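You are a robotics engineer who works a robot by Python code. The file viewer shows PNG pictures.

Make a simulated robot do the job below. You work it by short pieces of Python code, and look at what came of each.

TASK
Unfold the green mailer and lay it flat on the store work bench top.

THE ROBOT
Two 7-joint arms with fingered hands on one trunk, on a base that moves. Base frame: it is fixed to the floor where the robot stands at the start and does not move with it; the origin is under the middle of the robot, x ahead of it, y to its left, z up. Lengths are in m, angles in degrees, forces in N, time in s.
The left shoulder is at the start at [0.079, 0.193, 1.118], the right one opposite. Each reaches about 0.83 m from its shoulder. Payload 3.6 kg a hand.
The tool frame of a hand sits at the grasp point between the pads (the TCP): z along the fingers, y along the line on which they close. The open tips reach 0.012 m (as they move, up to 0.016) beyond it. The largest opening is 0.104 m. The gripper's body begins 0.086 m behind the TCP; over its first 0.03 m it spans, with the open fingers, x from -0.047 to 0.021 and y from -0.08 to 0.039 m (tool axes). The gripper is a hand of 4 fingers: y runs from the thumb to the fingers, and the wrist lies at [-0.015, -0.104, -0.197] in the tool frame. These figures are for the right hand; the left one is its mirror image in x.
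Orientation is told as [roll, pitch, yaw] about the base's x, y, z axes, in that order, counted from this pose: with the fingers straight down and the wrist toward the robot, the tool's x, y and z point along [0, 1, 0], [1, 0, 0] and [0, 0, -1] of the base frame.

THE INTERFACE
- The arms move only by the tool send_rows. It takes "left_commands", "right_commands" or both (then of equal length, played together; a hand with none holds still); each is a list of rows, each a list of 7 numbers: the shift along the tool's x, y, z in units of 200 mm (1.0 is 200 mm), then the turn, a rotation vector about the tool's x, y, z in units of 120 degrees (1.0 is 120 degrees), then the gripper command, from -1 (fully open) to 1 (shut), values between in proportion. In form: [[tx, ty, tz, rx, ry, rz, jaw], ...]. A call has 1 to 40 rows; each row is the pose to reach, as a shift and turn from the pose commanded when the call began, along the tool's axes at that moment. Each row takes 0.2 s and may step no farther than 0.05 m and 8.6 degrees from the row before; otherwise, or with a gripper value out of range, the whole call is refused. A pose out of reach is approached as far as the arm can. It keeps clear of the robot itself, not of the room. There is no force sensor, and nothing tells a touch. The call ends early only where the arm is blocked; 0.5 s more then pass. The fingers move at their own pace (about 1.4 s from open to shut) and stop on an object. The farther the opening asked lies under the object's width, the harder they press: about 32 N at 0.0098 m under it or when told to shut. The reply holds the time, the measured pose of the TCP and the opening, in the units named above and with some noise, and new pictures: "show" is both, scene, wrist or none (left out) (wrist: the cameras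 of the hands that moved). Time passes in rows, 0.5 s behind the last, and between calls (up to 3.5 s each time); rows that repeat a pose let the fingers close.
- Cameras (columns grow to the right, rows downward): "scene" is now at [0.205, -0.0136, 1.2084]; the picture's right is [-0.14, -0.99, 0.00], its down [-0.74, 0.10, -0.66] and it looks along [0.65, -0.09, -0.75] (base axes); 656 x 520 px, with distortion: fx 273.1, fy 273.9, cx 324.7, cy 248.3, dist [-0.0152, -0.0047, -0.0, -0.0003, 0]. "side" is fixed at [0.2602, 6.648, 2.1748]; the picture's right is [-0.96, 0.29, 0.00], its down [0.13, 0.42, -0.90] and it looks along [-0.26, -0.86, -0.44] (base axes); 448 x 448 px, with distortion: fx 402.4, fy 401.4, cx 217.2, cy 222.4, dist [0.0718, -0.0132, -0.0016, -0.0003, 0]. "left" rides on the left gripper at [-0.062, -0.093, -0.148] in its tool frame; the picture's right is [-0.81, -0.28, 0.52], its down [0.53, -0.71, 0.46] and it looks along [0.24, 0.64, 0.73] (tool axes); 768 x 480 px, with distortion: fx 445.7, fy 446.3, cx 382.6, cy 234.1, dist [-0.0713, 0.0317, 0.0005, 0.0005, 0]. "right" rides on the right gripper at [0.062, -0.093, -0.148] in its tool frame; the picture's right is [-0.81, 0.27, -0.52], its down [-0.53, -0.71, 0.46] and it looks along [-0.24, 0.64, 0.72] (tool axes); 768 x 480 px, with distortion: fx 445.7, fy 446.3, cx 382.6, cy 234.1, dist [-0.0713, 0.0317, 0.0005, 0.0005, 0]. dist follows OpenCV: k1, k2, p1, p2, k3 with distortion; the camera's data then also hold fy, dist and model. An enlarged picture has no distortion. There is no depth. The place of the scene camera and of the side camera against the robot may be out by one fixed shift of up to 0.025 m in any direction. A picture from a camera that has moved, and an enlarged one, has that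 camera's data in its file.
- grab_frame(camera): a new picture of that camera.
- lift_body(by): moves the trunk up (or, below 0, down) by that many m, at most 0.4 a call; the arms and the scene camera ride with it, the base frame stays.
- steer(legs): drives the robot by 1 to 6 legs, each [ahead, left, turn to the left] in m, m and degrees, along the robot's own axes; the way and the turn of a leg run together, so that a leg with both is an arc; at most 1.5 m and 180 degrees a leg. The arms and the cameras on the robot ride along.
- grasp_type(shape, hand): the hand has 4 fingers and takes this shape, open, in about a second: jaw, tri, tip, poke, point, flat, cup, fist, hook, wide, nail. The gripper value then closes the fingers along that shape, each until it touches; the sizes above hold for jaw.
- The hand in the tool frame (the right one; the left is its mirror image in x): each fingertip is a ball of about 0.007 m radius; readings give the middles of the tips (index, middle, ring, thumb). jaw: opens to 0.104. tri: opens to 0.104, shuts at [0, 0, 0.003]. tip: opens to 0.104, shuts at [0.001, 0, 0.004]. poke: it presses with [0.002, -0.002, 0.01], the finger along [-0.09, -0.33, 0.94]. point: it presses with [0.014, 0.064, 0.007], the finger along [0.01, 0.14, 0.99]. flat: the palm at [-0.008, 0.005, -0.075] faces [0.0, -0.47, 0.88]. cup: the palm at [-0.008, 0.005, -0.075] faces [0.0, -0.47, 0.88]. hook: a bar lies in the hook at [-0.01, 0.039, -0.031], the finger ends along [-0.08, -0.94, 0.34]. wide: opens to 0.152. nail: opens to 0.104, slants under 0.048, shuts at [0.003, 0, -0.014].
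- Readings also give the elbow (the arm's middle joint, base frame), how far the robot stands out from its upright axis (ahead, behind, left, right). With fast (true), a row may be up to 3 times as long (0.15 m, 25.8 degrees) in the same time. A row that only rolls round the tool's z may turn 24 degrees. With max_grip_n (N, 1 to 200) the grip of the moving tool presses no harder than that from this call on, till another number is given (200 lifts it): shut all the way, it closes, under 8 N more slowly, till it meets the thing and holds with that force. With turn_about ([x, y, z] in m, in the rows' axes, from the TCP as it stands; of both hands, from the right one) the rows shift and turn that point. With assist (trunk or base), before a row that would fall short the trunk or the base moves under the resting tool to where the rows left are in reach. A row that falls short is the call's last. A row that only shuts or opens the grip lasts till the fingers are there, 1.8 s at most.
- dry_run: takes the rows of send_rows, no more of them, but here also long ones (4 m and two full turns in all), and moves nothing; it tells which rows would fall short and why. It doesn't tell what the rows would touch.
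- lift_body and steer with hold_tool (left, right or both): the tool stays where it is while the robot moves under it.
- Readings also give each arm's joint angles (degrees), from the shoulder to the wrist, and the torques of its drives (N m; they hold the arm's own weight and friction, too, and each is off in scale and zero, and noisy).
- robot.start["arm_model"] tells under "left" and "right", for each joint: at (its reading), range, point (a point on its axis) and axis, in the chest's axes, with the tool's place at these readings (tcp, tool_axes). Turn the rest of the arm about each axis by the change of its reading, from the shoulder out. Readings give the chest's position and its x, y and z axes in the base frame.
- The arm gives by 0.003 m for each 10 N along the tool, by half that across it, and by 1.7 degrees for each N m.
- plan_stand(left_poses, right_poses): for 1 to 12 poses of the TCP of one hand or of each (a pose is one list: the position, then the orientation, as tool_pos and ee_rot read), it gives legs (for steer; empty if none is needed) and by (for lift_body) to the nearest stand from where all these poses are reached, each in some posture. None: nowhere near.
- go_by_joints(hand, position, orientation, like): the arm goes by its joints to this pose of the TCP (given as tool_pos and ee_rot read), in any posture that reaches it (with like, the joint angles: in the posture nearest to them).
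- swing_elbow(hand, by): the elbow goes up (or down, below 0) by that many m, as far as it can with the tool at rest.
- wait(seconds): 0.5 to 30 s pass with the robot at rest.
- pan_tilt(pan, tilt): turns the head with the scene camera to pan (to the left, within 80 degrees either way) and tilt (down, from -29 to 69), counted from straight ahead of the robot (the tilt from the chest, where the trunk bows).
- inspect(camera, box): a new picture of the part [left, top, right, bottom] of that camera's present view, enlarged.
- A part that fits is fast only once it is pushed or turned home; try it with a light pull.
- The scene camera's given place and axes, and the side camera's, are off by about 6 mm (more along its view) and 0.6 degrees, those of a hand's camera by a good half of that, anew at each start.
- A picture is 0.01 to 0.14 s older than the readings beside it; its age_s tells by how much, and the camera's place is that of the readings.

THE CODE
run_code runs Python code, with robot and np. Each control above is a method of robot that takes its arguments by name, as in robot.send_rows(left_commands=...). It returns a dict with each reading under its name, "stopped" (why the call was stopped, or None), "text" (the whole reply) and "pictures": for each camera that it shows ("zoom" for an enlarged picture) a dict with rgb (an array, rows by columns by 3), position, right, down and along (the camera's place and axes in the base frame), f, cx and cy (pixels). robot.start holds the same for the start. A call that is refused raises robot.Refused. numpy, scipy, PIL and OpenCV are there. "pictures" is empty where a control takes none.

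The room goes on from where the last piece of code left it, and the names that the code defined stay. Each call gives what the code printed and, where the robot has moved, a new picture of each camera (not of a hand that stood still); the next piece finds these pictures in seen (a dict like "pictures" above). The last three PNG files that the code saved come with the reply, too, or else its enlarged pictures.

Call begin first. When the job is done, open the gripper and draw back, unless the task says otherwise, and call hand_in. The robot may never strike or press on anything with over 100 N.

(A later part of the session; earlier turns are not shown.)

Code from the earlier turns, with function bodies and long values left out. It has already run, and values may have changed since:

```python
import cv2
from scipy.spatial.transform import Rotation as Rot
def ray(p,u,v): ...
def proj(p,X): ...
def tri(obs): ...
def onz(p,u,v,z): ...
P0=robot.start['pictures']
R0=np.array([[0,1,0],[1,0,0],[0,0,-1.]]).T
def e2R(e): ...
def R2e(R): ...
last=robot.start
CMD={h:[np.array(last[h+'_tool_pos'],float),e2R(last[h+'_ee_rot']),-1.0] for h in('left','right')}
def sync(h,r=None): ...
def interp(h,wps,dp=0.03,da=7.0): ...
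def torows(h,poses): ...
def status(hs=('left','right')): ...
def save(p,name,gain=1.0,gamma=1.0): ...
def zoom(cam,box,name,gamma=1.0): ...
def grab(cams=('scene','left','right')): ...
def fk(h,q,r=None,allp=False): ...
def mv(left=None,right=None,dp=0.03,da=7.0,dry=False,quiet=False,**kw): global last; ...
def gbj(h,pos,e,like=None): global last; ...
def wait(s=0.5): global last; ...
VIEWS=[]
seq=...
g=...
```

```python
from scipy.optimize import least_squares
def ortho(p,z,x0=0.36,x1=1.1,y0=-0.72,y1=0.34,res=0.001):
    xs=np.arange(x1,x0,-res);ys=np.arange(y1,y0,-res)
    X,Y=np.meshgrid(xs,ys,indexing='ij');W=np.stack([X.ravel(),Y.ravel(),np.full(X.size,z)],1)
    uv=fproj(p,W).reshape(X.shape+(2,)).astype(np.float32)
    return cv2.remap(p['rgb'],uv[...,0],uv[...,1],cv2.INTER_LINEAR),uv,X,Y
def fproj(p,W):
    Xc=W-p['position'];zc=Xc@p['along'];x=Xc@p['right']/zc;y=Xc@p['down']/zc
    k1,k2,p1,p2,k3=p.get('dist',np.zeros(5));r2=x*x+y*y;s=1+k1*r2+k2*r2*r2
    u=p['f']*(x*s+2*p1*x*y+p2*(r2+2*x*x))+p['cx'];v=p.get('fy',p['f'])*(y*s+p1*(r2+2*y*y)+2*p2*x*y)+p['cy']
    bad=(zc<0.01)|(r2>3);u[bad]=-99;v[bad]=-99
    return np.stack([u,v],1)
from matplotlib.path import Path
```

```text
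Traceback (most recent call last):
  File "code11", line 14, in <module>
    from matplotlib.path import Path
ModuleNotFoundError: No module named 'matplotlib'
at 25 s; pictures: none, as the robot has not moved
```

```python
O=[]
bench=np.array([[0.375,0.23],[0.512,-0.70],[1.075,-0.615],[0.95,0.32]])
for c,p in VIEWS:
    im,uv,X,Y=ortho(p,0.822)
    f=im.astype(float);wood=(f[...,0]>f[...,1]*1.12)&(f[...,1]>f[...,2]*1.15)&(f[...,0]>50)
    m=np.zeros(X.shape,np.uint8);cv2.fillPoly(m,[np.round(np.stack([(0.34-bench[:,1])*1000,(1.1-bench[:,0])*1000],1)).astype(np.int32)],1)
    wood=cv2.morphologyEx(wood.astype(np.uint8),cv2.MORPH_CLOSE,np.ones((5,5)))&m
    g_=cv2.cvtColor(im,cv2.COLOR_RGB2GRAY).astype(np.float32)
    g_=cv2.GaussianBlur(g_,(0,0),1.2)-cv2.GaussianBlur(g_,(0,0),7)
    dist=np.sqrt((X-p['position'][0])**2+(Y-p['position'][1])**2)
    O.append((g_,cv2.erode(wood,np.ones((65,65)))&(dist<0.55),uv))
M=[];hw=26;sr=16
for i in range(len(O)):
  for j in range(i+1,len(O)):
    if VIEWS[i][0]=='scene' and (VIEWS[j][0]=='scene'): continue
    both=O[i][1]&O[j][1];n=0
    for a in range(50,both.shape[0]-50,25):
      for b in range(50,both.shape[1]-50,25):
        if not both[a,b]: continue
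        t=O[i][0][a-hw:a+hw+1,b-hw:b+hw+1];s=O[j][0][a-hw-sr:a+hw+sr+1,b-hw-sr:b+hw+sr+1]
        cc=cv2.matchTemplate(s,t,cv2.TM_CCOEFF_NORMED);k=np.unravel_index(cc.argmax(),cc.shape)
        if cc.max()<0.7 or min(k)<2 or max(k)>2*sr-2: continue
        cx_=cc[k[0],k[1]-1]-2*cc[k]+cc[k[0],k[1]+1];cy_=cc[k[0]-1,k[1]]-2*cc[k]+cc[k[0]+1,k[1]]
        if -cx_<0.008: continue
        db=k[1]-sr+0.5*(cc[k[0],k[1]-1]-cc[k[0],k[1]+1])/cx_;da_=k[0]-sr+0.5*(cc[k[0]-1,k[1]]-cc[k[0]+1,k[1]])/cy_
        u2=fproj(VIEWS[j][1],np.array([[1.1-(a+da_)*0.001,0.34-(b+db)*0.001,0.822]]))[0]
        M.append((i,j,*O[i][2][a,b],*u2))
M=np.array(M);print(len(M))
def camdir(p,u,v):
    o,d=ray(p,u,v);return np.array([d@p['right'],d@p['down'],d@p['along']])
D1=np.array([camdir(VIEWS[int(m[0])][1],m[2],m[3]) for m in M]);D2=np.array([camdir(VIEWS[int(m[1])][1],m[4],m[5]) for m in M])
names=['scene','left','right']
def corr(p,x):
    B=np.array([p['right'],p['down'],p['along']]).T
    return p['position']+B@x[:3],B@Rot.from_rotvec(x[3:6]).as_matrix()
def res(x):
    cs=[corr(p,x[6*names.index(c):6*names.index(c)+6]) for c,p in VIEWS]
    Pp=np.array([c[0] for c in cs]);Bb=np.array([c[1] for c in cs])
    def hit(I,D):
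        d=np.einsum('nij,nj->ni',Bb[I],D);o=Pp[I];return (o+d*((x[18]-o[:,2])/d[:,2])[:,None])[:,:2]
    e=(hit(M[:,0].astype(int),D1)-hit(M[:,1].astype(int),D2)).ravel()/0.001
    pr=np.r_[x[:3]/0.006,x[3:6]/0.01,x[6:9]/0.003,x[9:12]/0.006,x[12:15]/0.003,x[15:18]/0.006]*3
    return np.r_[e,pr]
x0=np.r_[np.zeros(18),0.822]
print(np.median(np.abs(res(x0)[:-18])))
s=least_squares(res,x0,loss='soft_l1',x_scale=0.001);print(np.median(np.abs(s.fun[:-18])));print(s.x[:18].reshape(3,6),s.x[18])
from collections import Counter
print(Counter((VIEWS[int(m[0])][0],VIEWS[int(m[1])][0]) for m in M))
```

```text
1097
3.0220444827945836
0.29912448076084563
[[-0.0123  0.0038 -0.0052  0.0105  0.0063 -0.003 ]
 [ 0.0026  0.0006 -0.0078 -0.0011 -0.0168 -0.0042]
 [ 0.002  -0.0023  0.0034 -0.0026 -0.002  -0.0082]] 0.8201422978092996
Counter({('right', 'scene'): 283, ('scene', 'left'): 228, ('left', 'scene'): 194, ('scene', 'right'): 161, ('left', 'left'): 115, ('right', 'right'): 52, ('left', 'right'): 39, ('right', 'left'): 25})
at 25 s; pictures: none, as the robot has not moved
```

```python
CAL={n:s.x[6*i:6*i+6].copy() for i,n in enumerate(names)};ZT=s.x[18]
def fix(c,p,ref=None):
    ref=ref or p
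    B=np.array([ref['right'],ref['down'],ref['along']]).T;x=CAL[c]
    dR=B@Rot.from_rotvec(x[3:6]).as_matrix()@np.linalg.inv(B)
    q=dict(p);q['position']=p['position']+B@x[:3]
    for k in('right','down','along'): q[k]=dR@p[k]
    return q
G={c:fix(c,g[c]) for c in g};Sx,Lx,Rx=[fix(c,P0[c]) for c in names]
pts=dict(FRt=[(Sx,379.5,218),(Lx,720.5,185),(Rx,160,143),(G['left'],687,16),(G['right'],319.5,294)],
FRb=[(Sx,374,250),(Lx,716,236),(Rx,149,186),(G['left'],703,100),(G['right'],268,351)],
FLt=[(Lx,451,383),(G['left'],484,269),(G['right'],45,34)],
FLb=[(Lx,486,402),(G['left'],531,335),(G['right'],31,127)],
BRt=[(Lx,573,91),(Rx,225,53),(G['left'],520,34)],
BRin=[(Lx,582,150),(G['left'],544,101)],
BLin=[(Lx,421,277),(G['right'],190,102)],
notchR=[(Lx,592,281),(Rx,37,81),(G['left'],603,123),(G['right'],193,172)],
notchL=[(Lx,568,298),(Rx,8,66),(G['left'],583,147),(G['right'],167,148)])
for n,o in pts.items(): print(n,*tri(o))
```

```text
FRt [ 0.5307 -0.144   0.899 ] [0.0013, 0.0019, 0.0012, 0.0001, 0.0006]
FRb [ 0.5309 -0.1438  0.8218] [0.0022, 0.0026, 0.0011, 0.0012, 0.0021]
FLt [0.494  0.0914 0.9031] [0.0009, 0.0008, 0.0008]
FLb [0.4955 0.0929 0.8231] [0.0015, 0.0005, 0.0011]
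BRt [ 0.6857 -0.1223  0.8982] [0.0019, 0.0011, 0.0012]
BRin [ 0.6733 -0.1071  0.8292] [0.0006, 0.0006]
BLin [0.6468 0.1057 0.8245] [0.001, 0.001]
notchR [ 0.5152 -0.036   0.8989] [0.0021, 0.0018, 0.0002, 0.0018]
notchL [ 0.5121 -0.0139  0.8992] [0.0013, 0.0013, 0.0005, 0.0013]
at 25 s; pictures: none, as the robot has not moved
```

```python
ZT=0.821
BOX=dict(o=np.array([0.513,-0.026,ZT]),a=8.4)
def RB(): return Rot.from_euler('z',BOX['a'],degrees=True).as_matrix()
def Bp(u,v,w): return BOX['o']+RB()@np.array([u,v,w],float)
def toB(X): return (np.array(X)-BOX['o'])@RB()
def BR(yaw,ru=0,rv=0):
    # yaw the hand first, then tilt about the box's u and v axes
    return RB()@Rot.from_euler('y',rv,degrees=True).as_matrix()@Rot.from_euler('x',ru,degrees=True).as_matrix()@Rot.from_euler('z',yaw,degrees=True).as_matrix()@R0
def shape(s_,h):
    global last
    last=robot.grasp_type(shape=s_,hand=h);CMD[h][2]=-1.0;print(h,s_,last[h+'_fingertips'])
def tips(h):
    return toB(np.array(last[h+'_tool_pos'])+np.array(last[h+'_fingertips'])@e2R(last[h+'_ee_rot']).T)
def resync():
    wait(0.6)
    for h in('left','right'): sync(h)
mv(left=[(Bp(0.03,0.12,0.16),BR(-70))],right=[(Bp(0.04,-0.14,0.16),BR(80),0.4)])
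shape('poke','left')
resync();status();print(last['right_fingertips'])
zoom('scene',[60,0,330,230],'a.png');zoom('scene',[330,0,600,230],'b.png')
```

```text
left pos [0.5281, 0.1002, 0.9793] rot [-1.8, 1.0, -62.3] gap 0.1034 err mm [ 3.   3.1 -1.7] deg [ 0.   2.1 -0.7] 
   q [117.4, 47.8, -73.1, 101.6, 97.0, -68.7, -8.8] tq [14.97, -0.04, 7.64, 0.42, 0.15, 0.81, -0.02] elbow [0.3084, 0.4033, 1.1079]
right pos [0.5746, -0.1568, 0.9802] rot [0.0, 0.0, 88.7] gap 0.0319 err mm [ 1.6  1.9 -0.8] deg [-0.   0.   0.3] 
   q [104.9, 35.3, -46.2, 73.2, 97.1, -96.3, -52.6] tq [18.75, 2.16, 7.04, 1.13, 0.52, 0.24, 0.07] elbow [0.3421, -0.3564, 1.0593]
left poke [[-0.0009, 0.0067, 0.0051], [0.0089, -0.0028, -0.0454], [0.0247, -0.0065, -0.0497], [-0.0096, 0.0019, -0.0391]]
left pos [0.5282, 0.1003, 0.9792] rot [-1.7, 1.0, -62.2] gap 0.0001 err mm [0. 0. 0.] deg [0. 0. 0.] 
   q [117.4, 47.8, -73.1, 101.6, 97.0, -68.7, -8.8] tq [15.15, -0.65, 7.41, 0.32, 0.15, 0.68, -0.01] elbow [0.3084, 0.4033, 1.1079]
right pos [0.5754, -0.1576, 0.9801] rot [0.0, -0.1, 88.5] gap 0.0319 err mm [0. 0. 0.] deg [0. 0. 0.] 
   q [104.9, 35.4, -46.2, 73.4, 97.1, -96.2, -52.5] tq [19.44, 2.15, 6.94, 0.97, 0.57, 0.15, 0.06] elbow [0.3421, -0.3564, 1.0593]
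[[0.0058, 0.0218, 0.0037], [-0.0116, 0.0235, 0.0031], [-0.0267, 0.0231, -0.0001], [0.0006, -0.0247, 0.0026]]
at 29 s; pictures: scene, right, left, side, a.png, b.png
```

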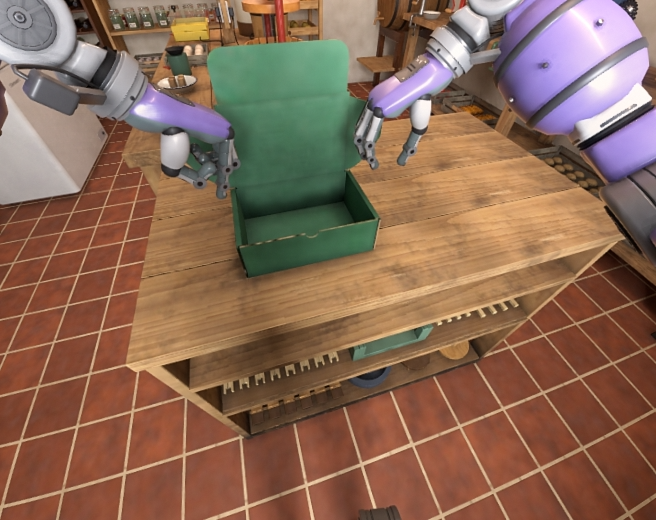

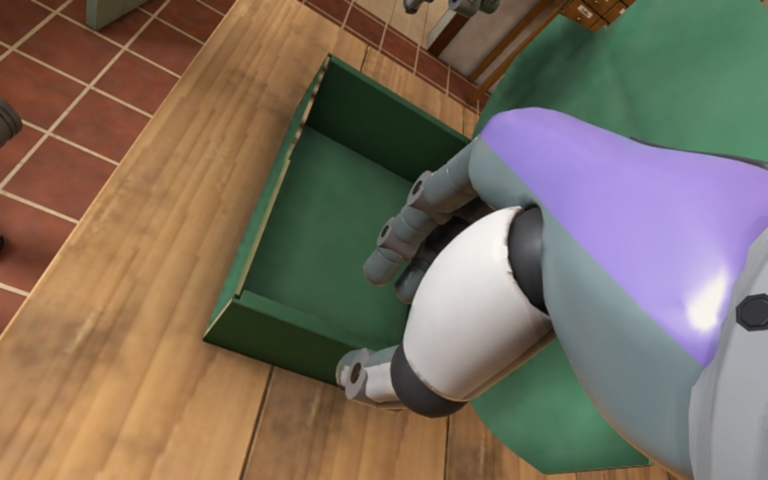

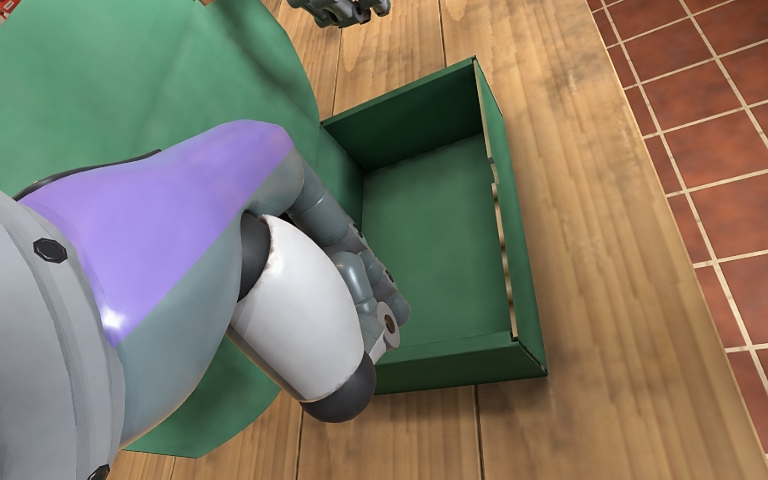

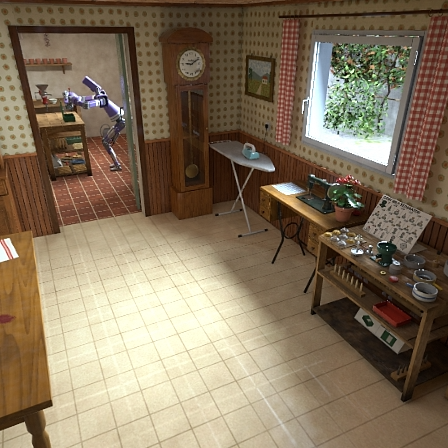

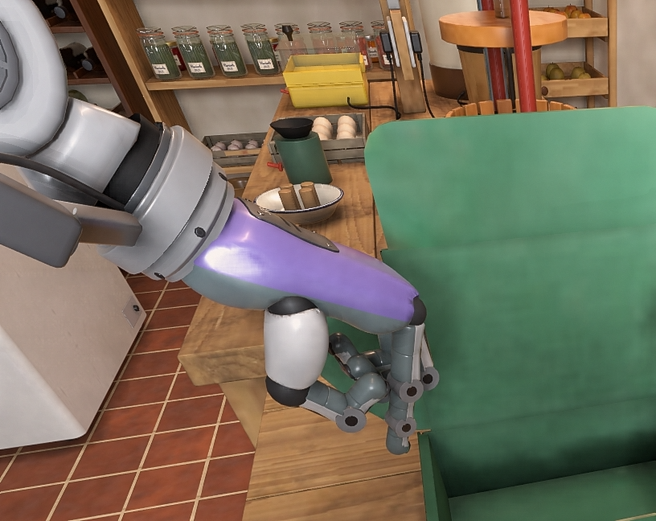

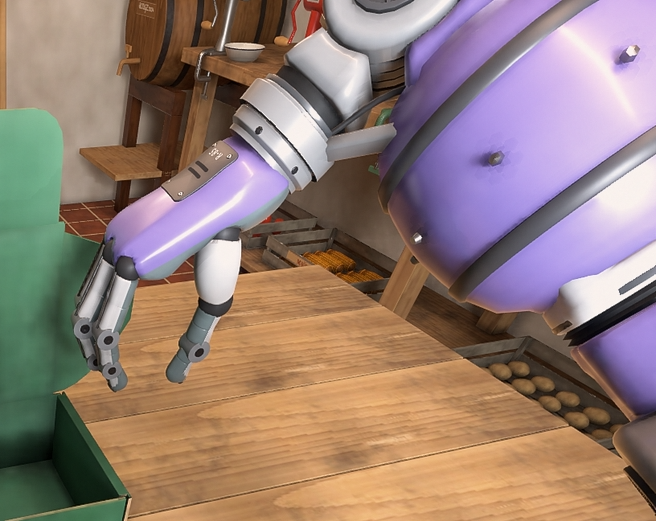

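```python
def force(h,ref,r=None):
    r=r or last
    P,Q,pts,axs=fk(h,r[h+'_joint angles'],r,True)
    J=np.cross(axs,P-pts);dt=np.array(r[h+'_joint torques'])-np.array(ref[h+'_joint torques'])
    w=np.array([.4,.4,.6,1,3,3,3])
    return np.linalg.lstsq(J*w[:,None],dt*w,rcond=None)[0]@RB()   # force the hand exerts, box axes
def brief(h,ref=None):
    e=(np.array(last[h+'_tool_pos'])-CMD[h][0])@RB()
    ae=np.degrees(Rot.from_matrix(e2R(last[h+'_ee_rot'])@CMD[h][1].T).as_rotvec())@RB()
    print(h[0],'at',np.round(toB(last[h+'_tool_pos'])*1000,1),'err',np.round(e*1000,1),np.round(ae,1),'gap',last[h+'_finger_gap'],'' if ref is None else 'F '+str(np.round(force(h,ref),1)))
ok=mv(left=[(Bp(0.072,0.01,0.14),BR(-75)),(Bp(0.072,0.01,0.01),None)],right=[(Bp(0.066,-0.113,0.14),BR(90)),(Bp(0.066,-0.113,0.03),None)],dry=True)
if ok:
    mv(left=[(Bp(0.072,0.01,0.14),BR(-75)),(Bp(0.072,0.01,0.03),None)],right=[(Bp(0.066,-0.113,0.12),BR(90),0.3)])
    ref=wait(0.5);brief('left')
    for w in(0.022,0.019,0.017,0.015,0.013):
        mv(left=[(Bp(0.072,0.01,w),None)],quiet=True);brief('left',ref);print(last['left_fingertips'][0])
```

```text
every row is in reach
left fingertips at the last pose, as now bent (base frame): [[0.58, -0.008, 0.827], [0.589, 0.001, 0.877], [0.603, 0.01, 0.886], [0.576, -0.006, 0.871]]
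right fingertips at the last pose, as now bent (base frame): [[0.583, -0.108, 0.848], [0.6, -0.105, 0.849], [0.616, -0.103, 0.852], [0.596, -0.153, 0.849]]
left pos [0.5823, -0.0062, 0.846] rot [-0.1, 0.1, -66.4] gap 0.0001 err mm [-0.5 -0.6 -5. ] deg [0.1 0.1 0.2] 
   q [106.0, 27.3, -79.7, 82.1, 85.6, -55.0, -16.0] tq [17.01, -0.34, 7.36, 1.8, 0.09, 0.76, 0.03] elbow [0.3596, 0.3095, 1.0444]
right pos [0.5928, -0.1271, 0.9426] rot [0.3, 0.3, 98.0] gap 0.0361 err mm [-2.   1.   1.6] deg [-0.3  0.3 -0.4] 
   q [105.0, 27.1, -49.3, 61.7, 95.3, -97.3, -65.5] tq [20.89, 1.5, 6.42, 1.23, 0.61, 0.05, 0.05] elbow [0.3624, -0.3161, 1.0579]
l at [71.3  9.5 25.2] err [-0.7 -0.5 -4.8] [0.1 0.  0.2] gap 0.0001 
l at [72.7 10.3 18.9] err [ 0.7  0.3 -3.1] [0.1 0.  0.2] gap 0.0001 F [ 0.4 -0.6 -0.9]
[-0.0035, 0.0001, 0.0031]
l at [72.2  9.8 17.7] err [ 0.2 -0.2 -1.3] [0.1 0.  0.2] gap 0.0001 F [ 0.8 -1.6 -2.1]
[-0.0035, 0.0001, 0.0031]
l at [72.8  9.9 15.9] err [ 0.8 -0.1 -1.1] [0.1 0.  0.2] gap 0.0001 F [ 0.7 -1.3 -1.6]
[-0.0035, 0.0001, 0.0031]
l at [71.7 10.6 13.8] err [-0.3  0.6 -1.2] [0.1 0.  0.2] gap 0.0001 F [ 0.4 -1.1 -1.2]
[-0.0035, 0.0001, 0.0031]
l at [72.4 10.9 12.6] err [ 0.4  0.9 -0.4] [0.  0.  0.2] gap 0.0001 F [ 0.7 -0.6 -2.5]
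[-0.0035, 0.0001, 0.0031]
at 35 s; pictures: scene, right, left, side
```

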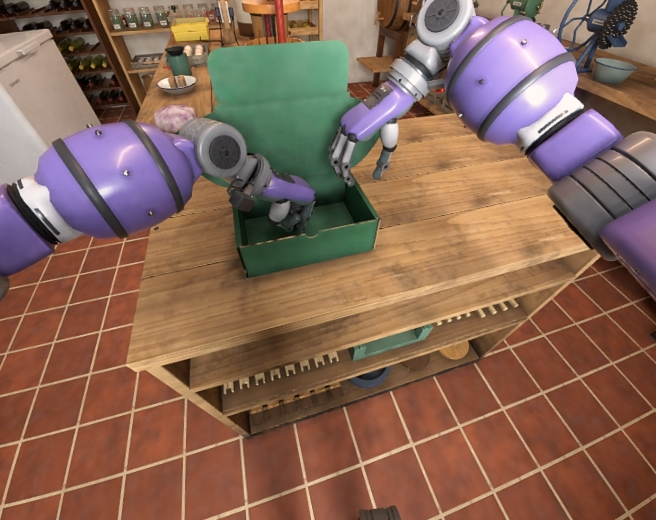

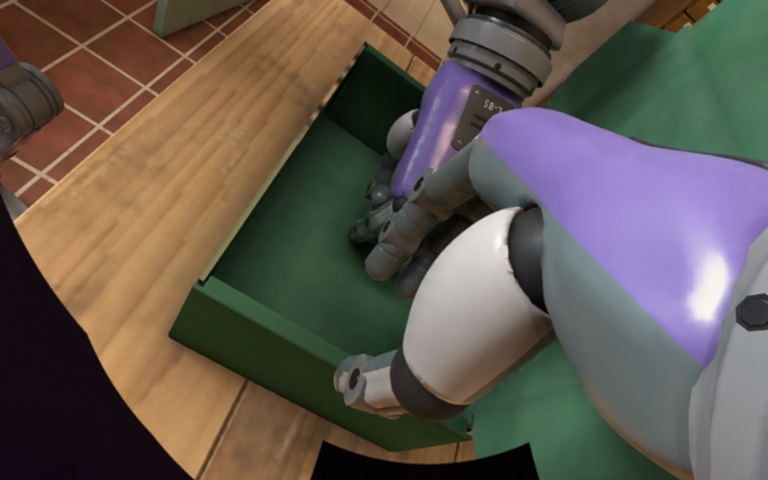

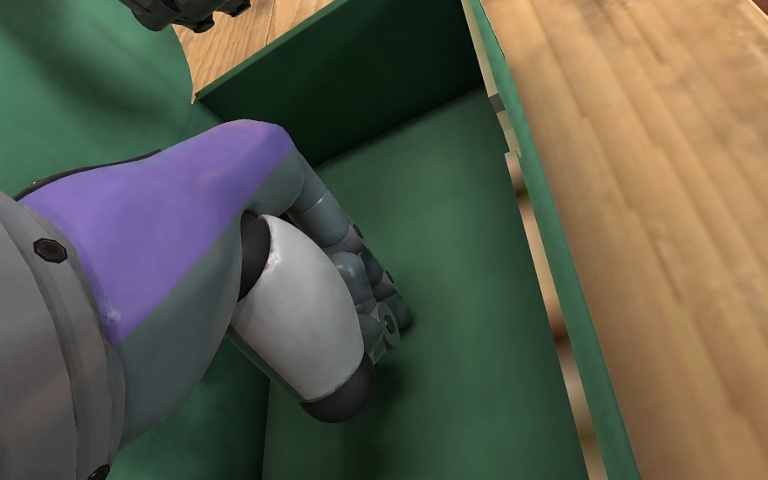

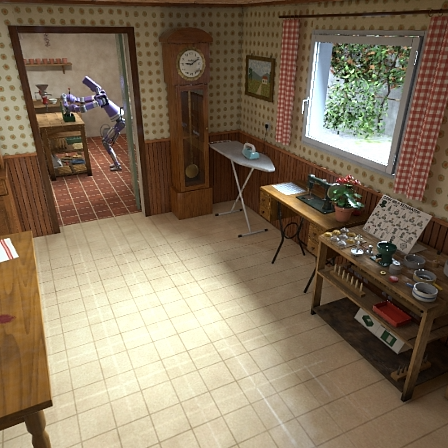

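```python
for w in(0.011,0.009,0.007):
    mv(left=[(Bp(0.072,0.01,w),None)],quiet=True);brief('left',ref);print(last['left_fingertips'][0],last['chest position'])
wait(1);brief('left',ref);brief('right')
```

```text
l at [73.9  9.2 13.5] err [ 1.9 -0.8  2.5] [-0.2 -0.1  0.2] gap 0.0001 F [ 0.8  0.3 -5.1]
[-0.002, -0.001, 0.0034] [0.0607, -0.0003, 1.1292]
l at [74.   9.3 13.4] err [ 2.  -0.7  4.4] [-0.2 -0.1  0.2] gap 0.0001 F [ 1.5 -1.9 -8.3]
[-0.002, -0.001, 0.0034] [0.0612, 0.0005, 1.1282]
l at [74.1  8.9 13.3] err [ 2.1 -1.1  6.3] [-0.6 -0.2  0.3] gap 0.0001 F [ -0.8   1.  -10.7]
[-0.0032, -0.0019, 0.0018] [0.0611, 0.0005, 1.1283]
l at [73.7  9.7 13.2] err [ 1.7 -0.3  6.2] [-0.5 -0.1  0.3] gap 0.0001 F [  0.5  -1.5 -12. ]
r at [  63.5 -110.1  121.3] err [-2.5  2.9  1.3] [-0.3  0.3 -0.4] gap 0.0361
at 37 s; pictures: scene, side
```

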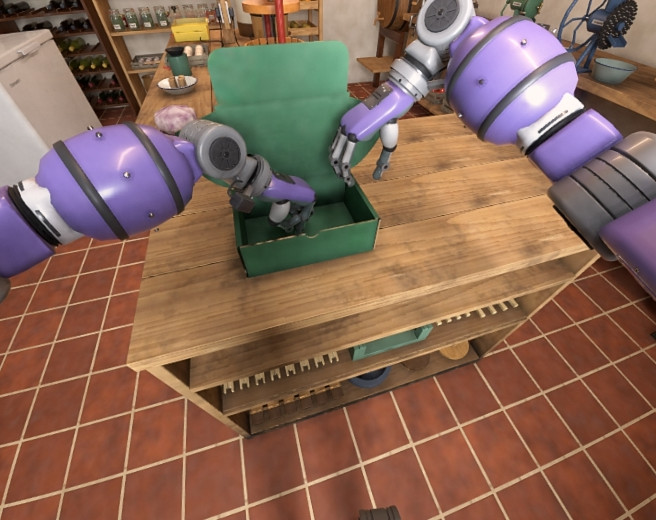

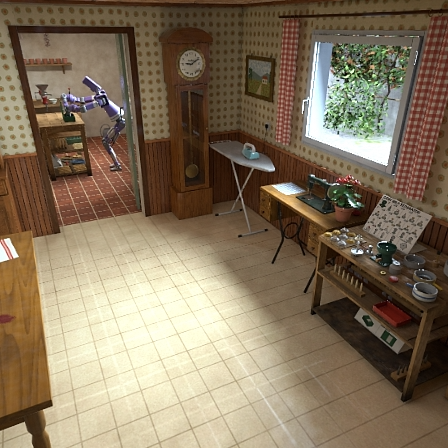

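```python
mv(right=[(Bp(0.068,-0.114,0.10),None),(Bp(0.068,-0.114,0.038),None)],dp=0.015)
refR=wait(0.6);brief('right');brief('left',ref);print(tips('right'))
zoom('scene',[280,120,420,260],'a.png',0.7);zoom('left',[170,0,520,220],'b.png',0.6)
```

```text
right pos [0.5918, -0.1291, 0.8603] rot [0.3, 0.3, 98.0] gap 0.0362 err mm [-5.1 -0.3  1.3] deg [-0.3  0.3 -0.4] 
   q [98.0, 27.5, -51.9, 60.2, 93.7, -90.4, -71.9] tq [20.91, 2.16, 6.64, 1.4, 0.65, -0.03, 0.04] elbow [0.3521, -0.3176, 1.0175]
r at [  63.2 -114.7   40.9] err [-4.8 -0.7  2.9] [-0.3  0.3 -0.4] gap 0.0362 
l at [71.5 10.1 13.5] err [-0.5  0.1  6.5] [-0.5 -0.1  0.3] gap 0.0001 F [  1.3  -2.6 -12.9]
[[ 0.0572 -0.0893  0.0372]
 [ 0.0751 -0.0898  0.0376]
 [ 0.0897 -0.0887  0.0398]
 [ 0.0624 -0.1409  0.0382]]
at 40 s; pictures: scene, right, side, a.png, b.png
```

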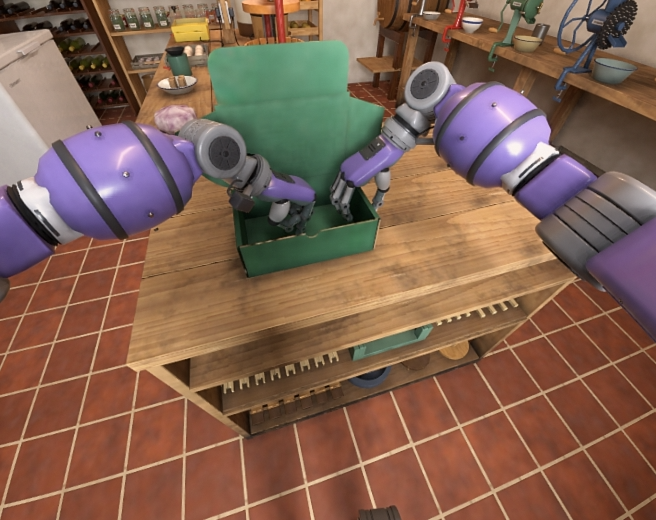

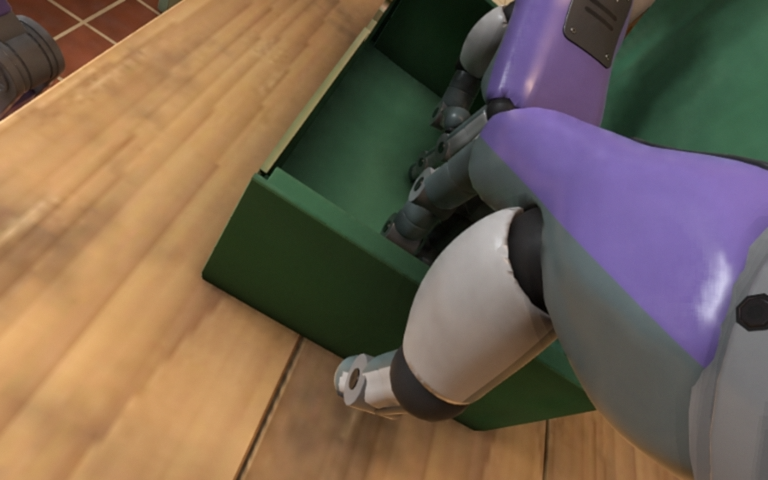

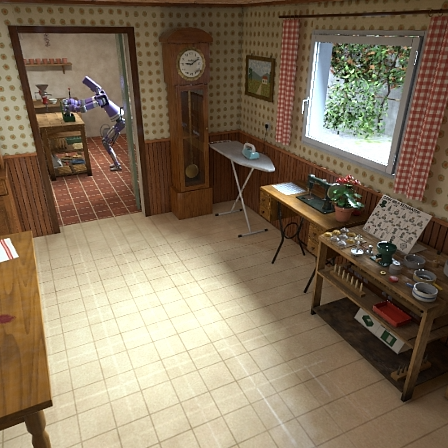

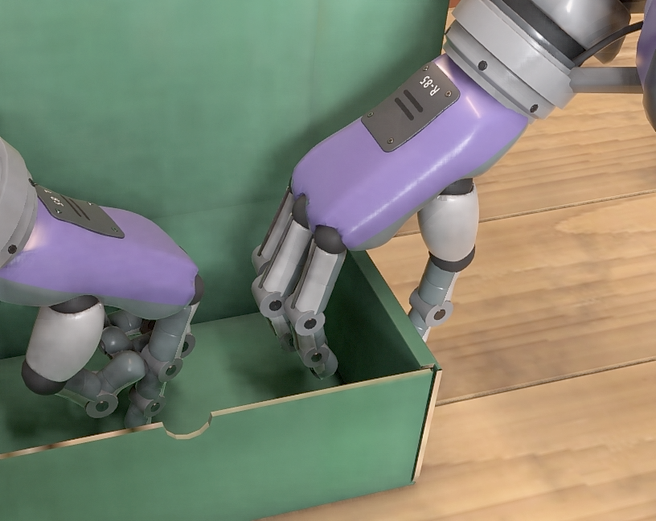

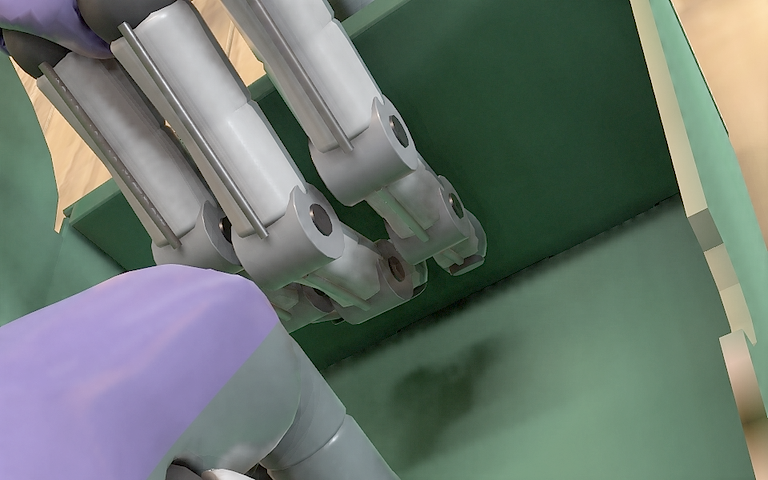

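```python
for v in(-0.121,-0.124,-0.127,-0.130):
    mv(right=[(Bp(0.068,v,0.036),None)],quiet=True);brief('right',refR);brief('left',ref);print(np.round(tips('right')[:3,1:]*1000,1).tolist())
zoom('scene',[280,120,420,260],'a.png',0.7);zoom('left',[170,0,520,220],'b.png',0.6)
```

```text
r at [  63.9 -121.5   37.5] err [-4.1 -0.5  1.5] [-0.3  0.3 -0.4] gap 0.0362 F [ 0.3  0.4 -1.2]
l at [71.6 10.2 13. ] err [-0.4  0.2  6. ] [-0.5 -0.1  0.3] gap 0.0001 F [  1.3  -3.  -12.7]
[[-96.2, 33.8], [-96.6, 34.2], [-95.5, 36.4]]
r at [  63.7 -124.1   38.7] err [-4.3 -0.1  2.7] [-0.3  0.3 -0.4] gap 0.0362 F [-0.1 -0.1  0.1]
l at [71.4 10.4 13.2] err [-0.6  0.4  6.2] [-0.5 -0.1  0.3] gap 0.0001 F [  1.4  -3.4 -12.5]
[[-98.8, 35.0], [-99.2, 35.4], [-98.1, 37.6]]
r at [  64.8 -125.4   36.2] err [-3.2  1.6  0.2] [-0.3  0.3 -0.4] gap 0.0362 F [-0.   0.1 -0.2]
l at [72.2 11.4 12.9] err [0.2 1.4 5.9] [-0.5 -0.1  0.3] gap 0.0001 F [  1.9  -3.8 -12.9]
[[-100.1, 32.5], [-100.5, 32.9], [-99.4, 35.1]]
r at [  65.8 -131.    36.8] err [-2.2 -1.   0.8] [-0.3  0.3 -0.4] gap 0.0362 F [-0.3  0.1 -0.4]
l at [72.2  9.7 12.9] err [ 0.2 -0.3  5.9] [-0.6 -0.2  0.3] gap 0.0001 F [  2.1  -3.9 -14.4]
[[-105.7, 33.1], [-106.7, 32.7], [-105.0, 35.7]]
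at 44 s; pictures: scene, right, side, a.png, b.png
```

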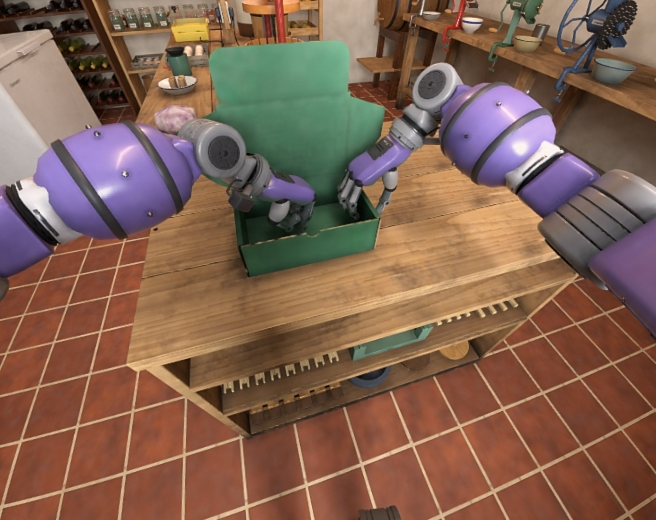

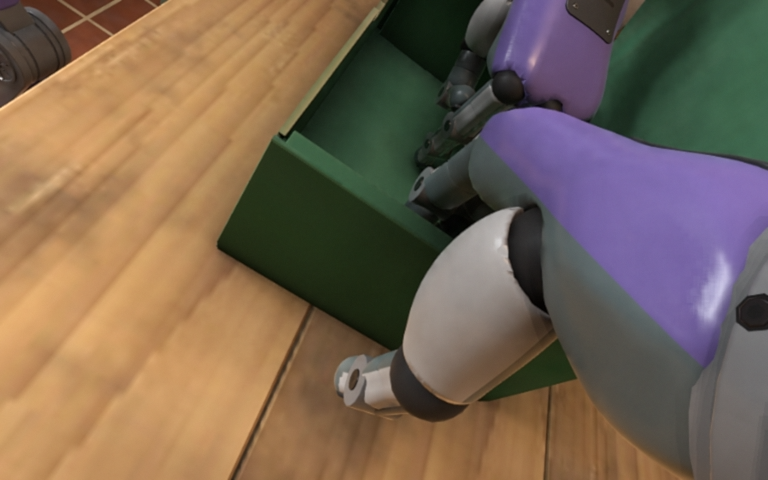

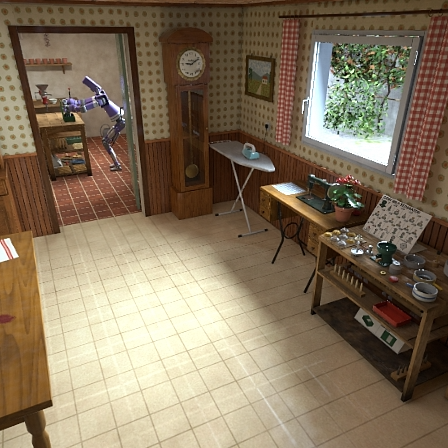

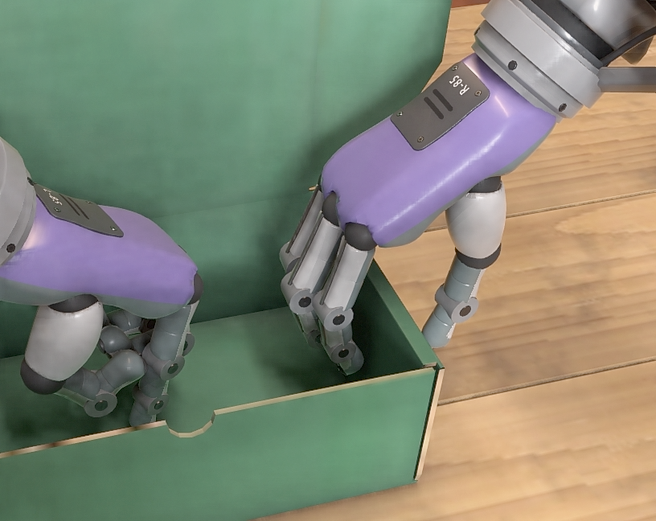

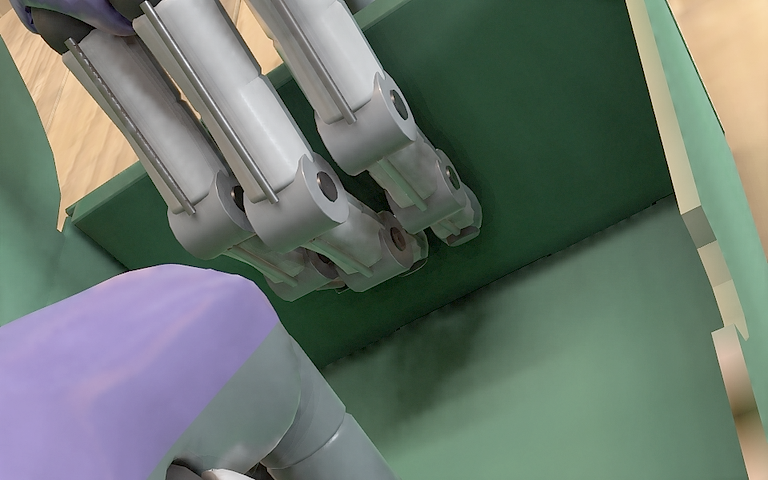

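```python
for v in(-0.132,-0.134,-0.136,-0.138):
    mv(right=[(Bp(0.068,v,0.036),None)],quiet=True);brief('right',refR);brief('left',ref);print(np.round(tips('right')[:3,1:]*1000,1).tolist())
    if force('right',refR)[1]<-4: break
zoom('scene',[280,120,420,260],'a.png',0.7);zoom('left',[170,0,520,220],'b.png',0.6)
```

```text
r at [  66.3 -132.    36.7] err [-1.7 -0.   0.7] [-0.3  0.3 -0.3] gap 0.0374 F [ 0.5 -1.8 -0.2]
l at [72.4  9.1 12.6] err [ 0.4 -0.9  5.6] [-0.6 -0.2  0.3] gap 0.0001 F [  1.1  -2.2 -13.4]
[[-106.3, 32.5], [-106.3, 32.0], [-105.9, 35.6]]
r at [  66.4 -134.1   37.2] err [-1.6 -0.1  1.2] [-0.2  0.2 -0.3] gap 0.0361 F [-0.2 -3.2 -0.4]
l at [72.   9.8 12.8] err [ 0.  -0.2  5.8] [-0.7 -0.2  0.3] gap 0.0001 F [  1.   -1.3 -13.7]
[[-108.4, 33.0], [-108.4, 32.6], [-108.1, 36.2]]
r at [  65.4 -134.7   36.9] err [-2.6  1.3  0.9] [-0.1  0.  -0.1] gap 0.0369 F [-0.2 -4.8 -0.1]
l at [73.3  8.9 12.8] err [ 1.3 -1.1  5.8] [-0.7 -0.2  0.3] gap 0.0001 F [  0.6   1.  -12.7]
[[-109.0, 32.8], [-107.6, 32.9], [-108.8, 37.3]]
at 46 s; pictures: scene, right, side, a.png, b.png
```

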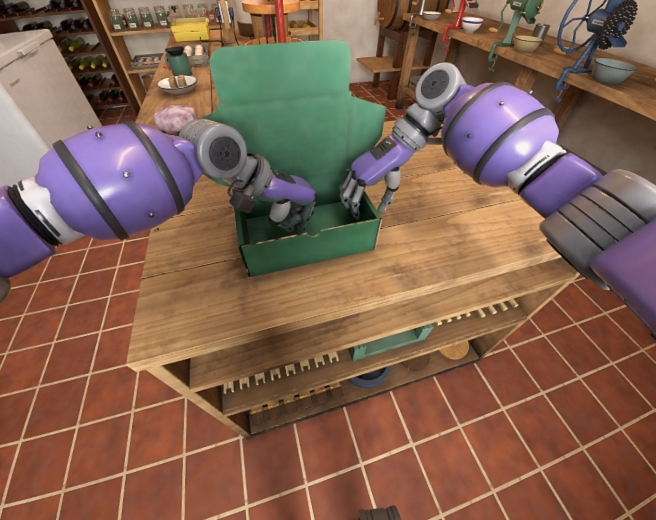

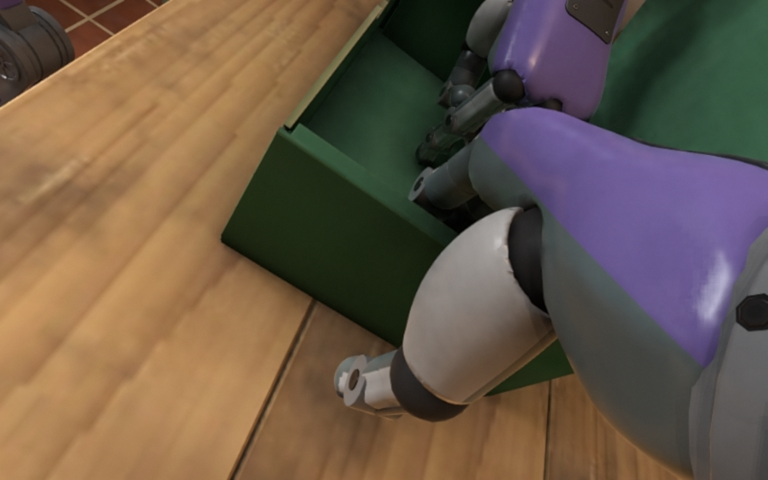

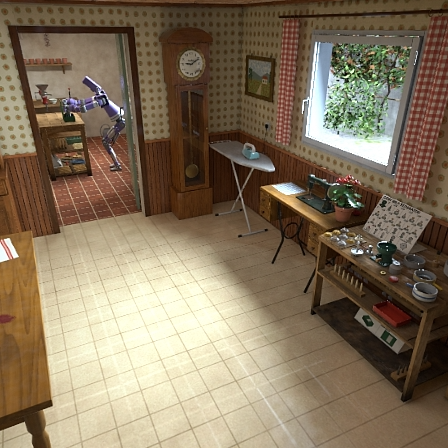

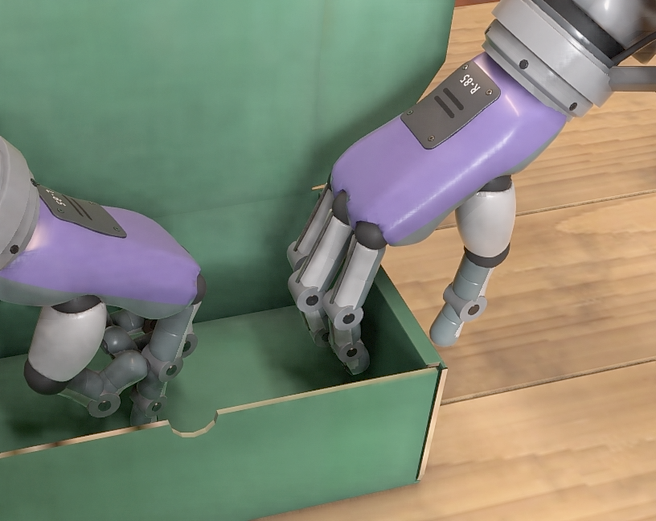

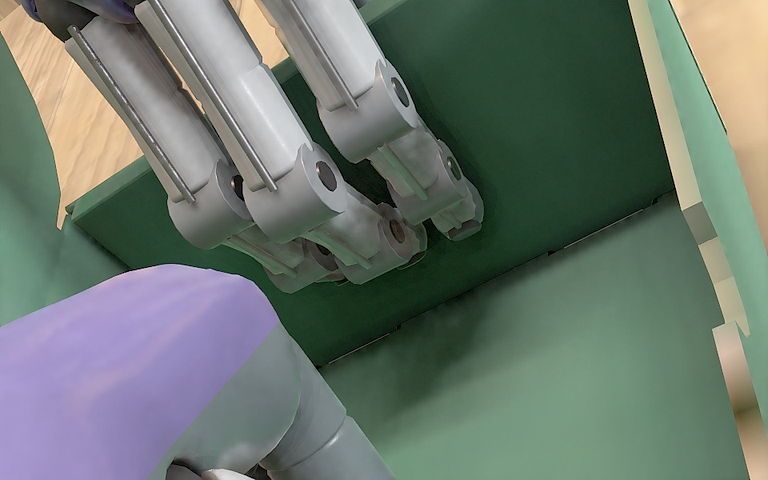

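```python
ims=[]
for w in(0.040,0.044,0.048):
    mv(right=[(Bp(0.068,-0.137,w),None)],quiet=True);brief('right',refR);brief('left',ref);print(np.round(tips('right')[:3,1:]*1000,1).tolist())
zoom('scene',[280,120,420,260],'a.png',0.7);zoom('left',[170,0,520,220],'b.png',0.6);zoom('right',[200,80,420,260],'c.png',0.6)
```

```text
r at [  65.3 -136.4   39.4] err [-2.7  0.6 -0.6] [-0.2  0.1 -0. ] gap 0.0366 F [-0.3 -5.9  4.3]
l at [72.5  8.3 12.8] err [ 0.5 -1.7  5.8] [-0.8 -0.1  0.3] gap 0.0001 F [  0.6   2.4 -12.1]
[[-110.7, 35.2], [-110.7, 35.0], [-110.4, 39.7]]
r at [  63.8 -137.3   42.6] err [-4.2 -0.3 -1.4] [-0.2  0.1 -0. ] gap 0.0354 F [-0.  -6.5  4.3]
l at [73.2  7.6 14. ] err [ 1.2 -2.4  7. ] [-0.9 -0.1  0.3] gap 0.0001 F [  0.9   3.1 -13.7]
[[-111.9, 38.5], [-112.5, 38.1], [-112.5, 42.4]]
r at [  66.4 -135.9   47.4] err [-1.6  1.1 -0.6] [-0.2  0.1 -0. ] gap 0.0361 F [ 0.8 -5.7  3.9]
l at [72.5  6.4 13. ] err [ 0.5 -3.6  6. ] [-0.9 -0.1  0.3] gap 0.0001 F [ -0.3   4.3 -13.3]
[[-110.6, 43.9], [-111.1, 42.9], [-111.1, 47.2]]
at 48 s; pictures: scene, right, side, a.png, b.png, c.png
```

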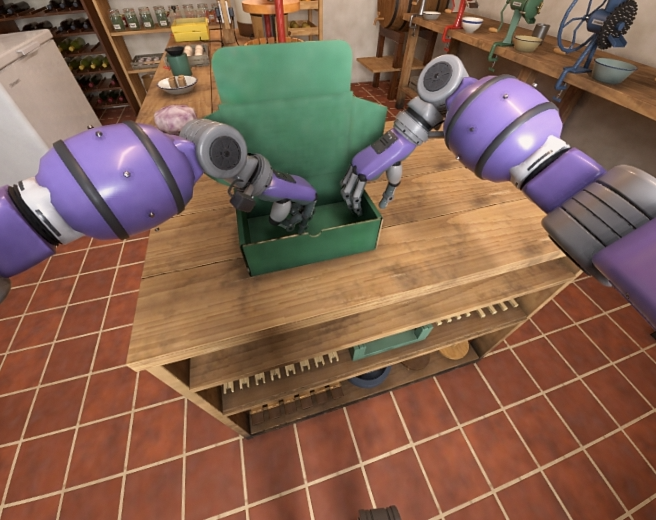

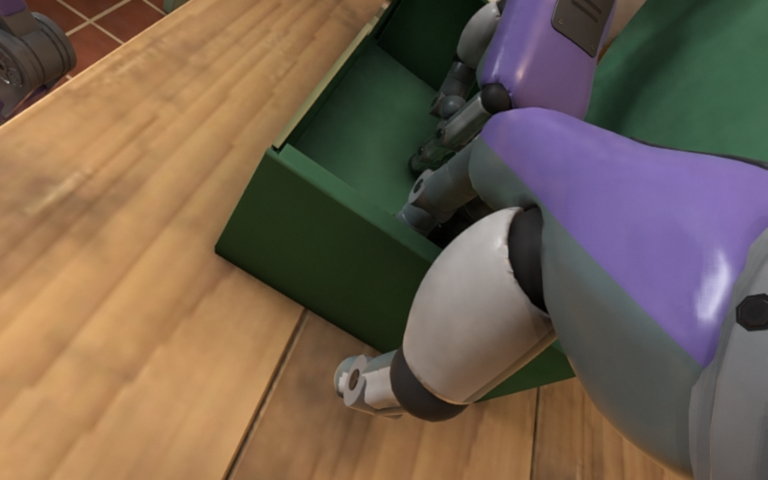

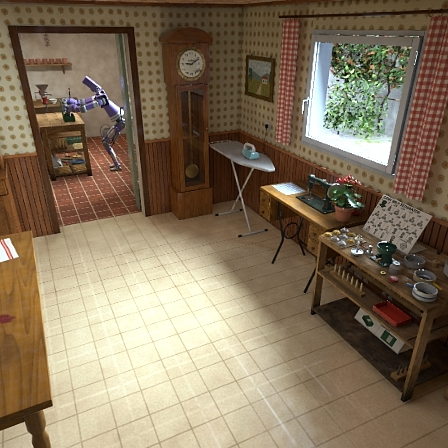

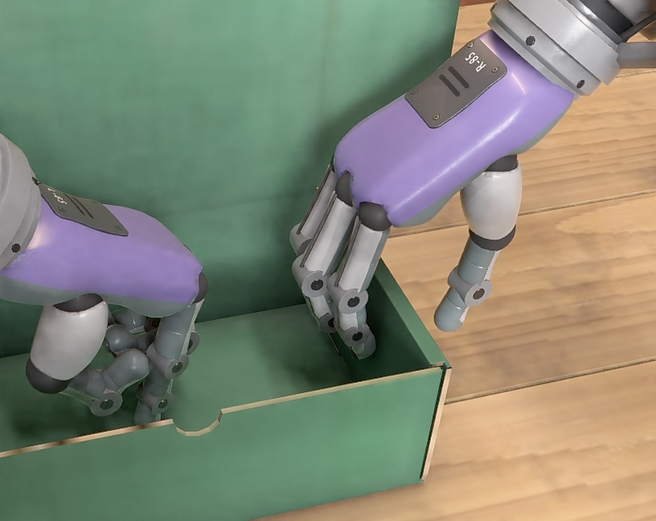

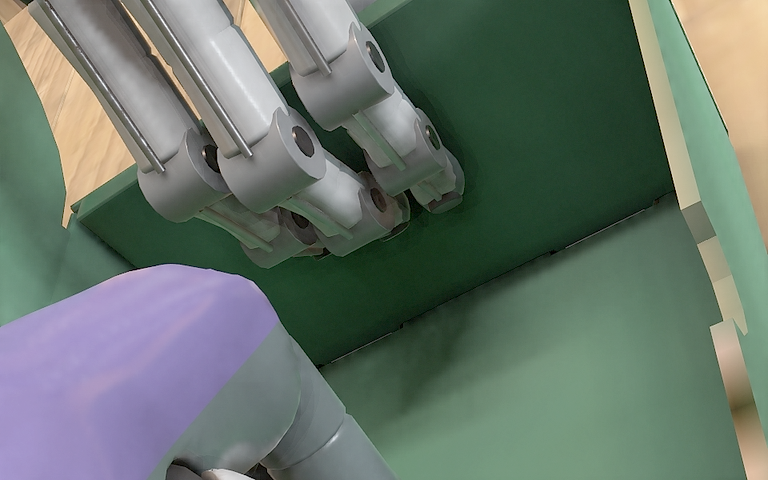

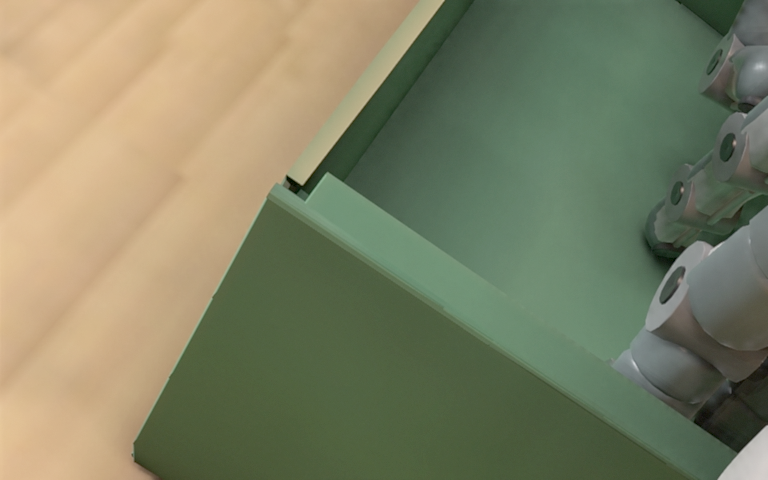

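```python
mv(right=[(Bp(0.068,-0.118,0.048),None),(Bp(0.068,-0.118,0.115),None)],dp=0.015,quiet=True)
brief('left',ref)
ok=mv(right=[(Bp(0.02,-0.10,0.125),BR(45)),(Bp(-0.002,-0.065,0.115),BR(5)),(Bp(-0.002,-0.065,0.06),BR(5))],dry=True)
mv(right=[(Bp(0.02,-0.10,0.125),BR(45)),(Bp(-0.002,-0.068,0.115),BR(5))])
wait(0.5);brief('right');print(tips('right'))
zoom('scene',[220,120,420,300],'a.png',0.7);zoom('left',[170,0,520,220],'b.png',0.6)
```

```text
l at [72.4  8.4 11.4] err [ 0.4 -1.6  4.4] [-0.7 -0.2  0.2] gap 0.0001 F [ -1.4   3.6 -10.1]
every row is in reach
right fingertips at the last pose, as now bent (base frame): [[0.541, -0.08, 0.878], [0.545, -0.098, 0.878], [0.55, -0.113, 0.882], [0.493, -0.098, 0.879]]
right pos [0.5183, -0.0943, 0.9357] rot [-0.2, -0.3, 13.3] gap 0.036 err mm [-2.7 -0.7 -0.3] deg [-0.1 -0.3 -0.1] 
   q [93.9, 40.0, -54.1, 120.9, 48.5, -92.8, 50.9] tq [15.31, 1.66, 7.45, 0.23, -0.22, 0.22, 0.02] elbow [0.3104, -0.376, 1.0157]
r at [ -4.6 -68.1 114.3] err [-2.6 -0.1 -0.7] [-0.1 -0.2 -0. ] gap 0.036 
[[ 0.0201 -0.06    0.111 ]
 [ 0.0215 -0.0775  0.1101]
 [ 0.0237 -0.0935  0.1144]
 [-0.0307 -0.0697  0.1114]]
at 54 s; pictures: scene, right, side, a.png, b.png
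```

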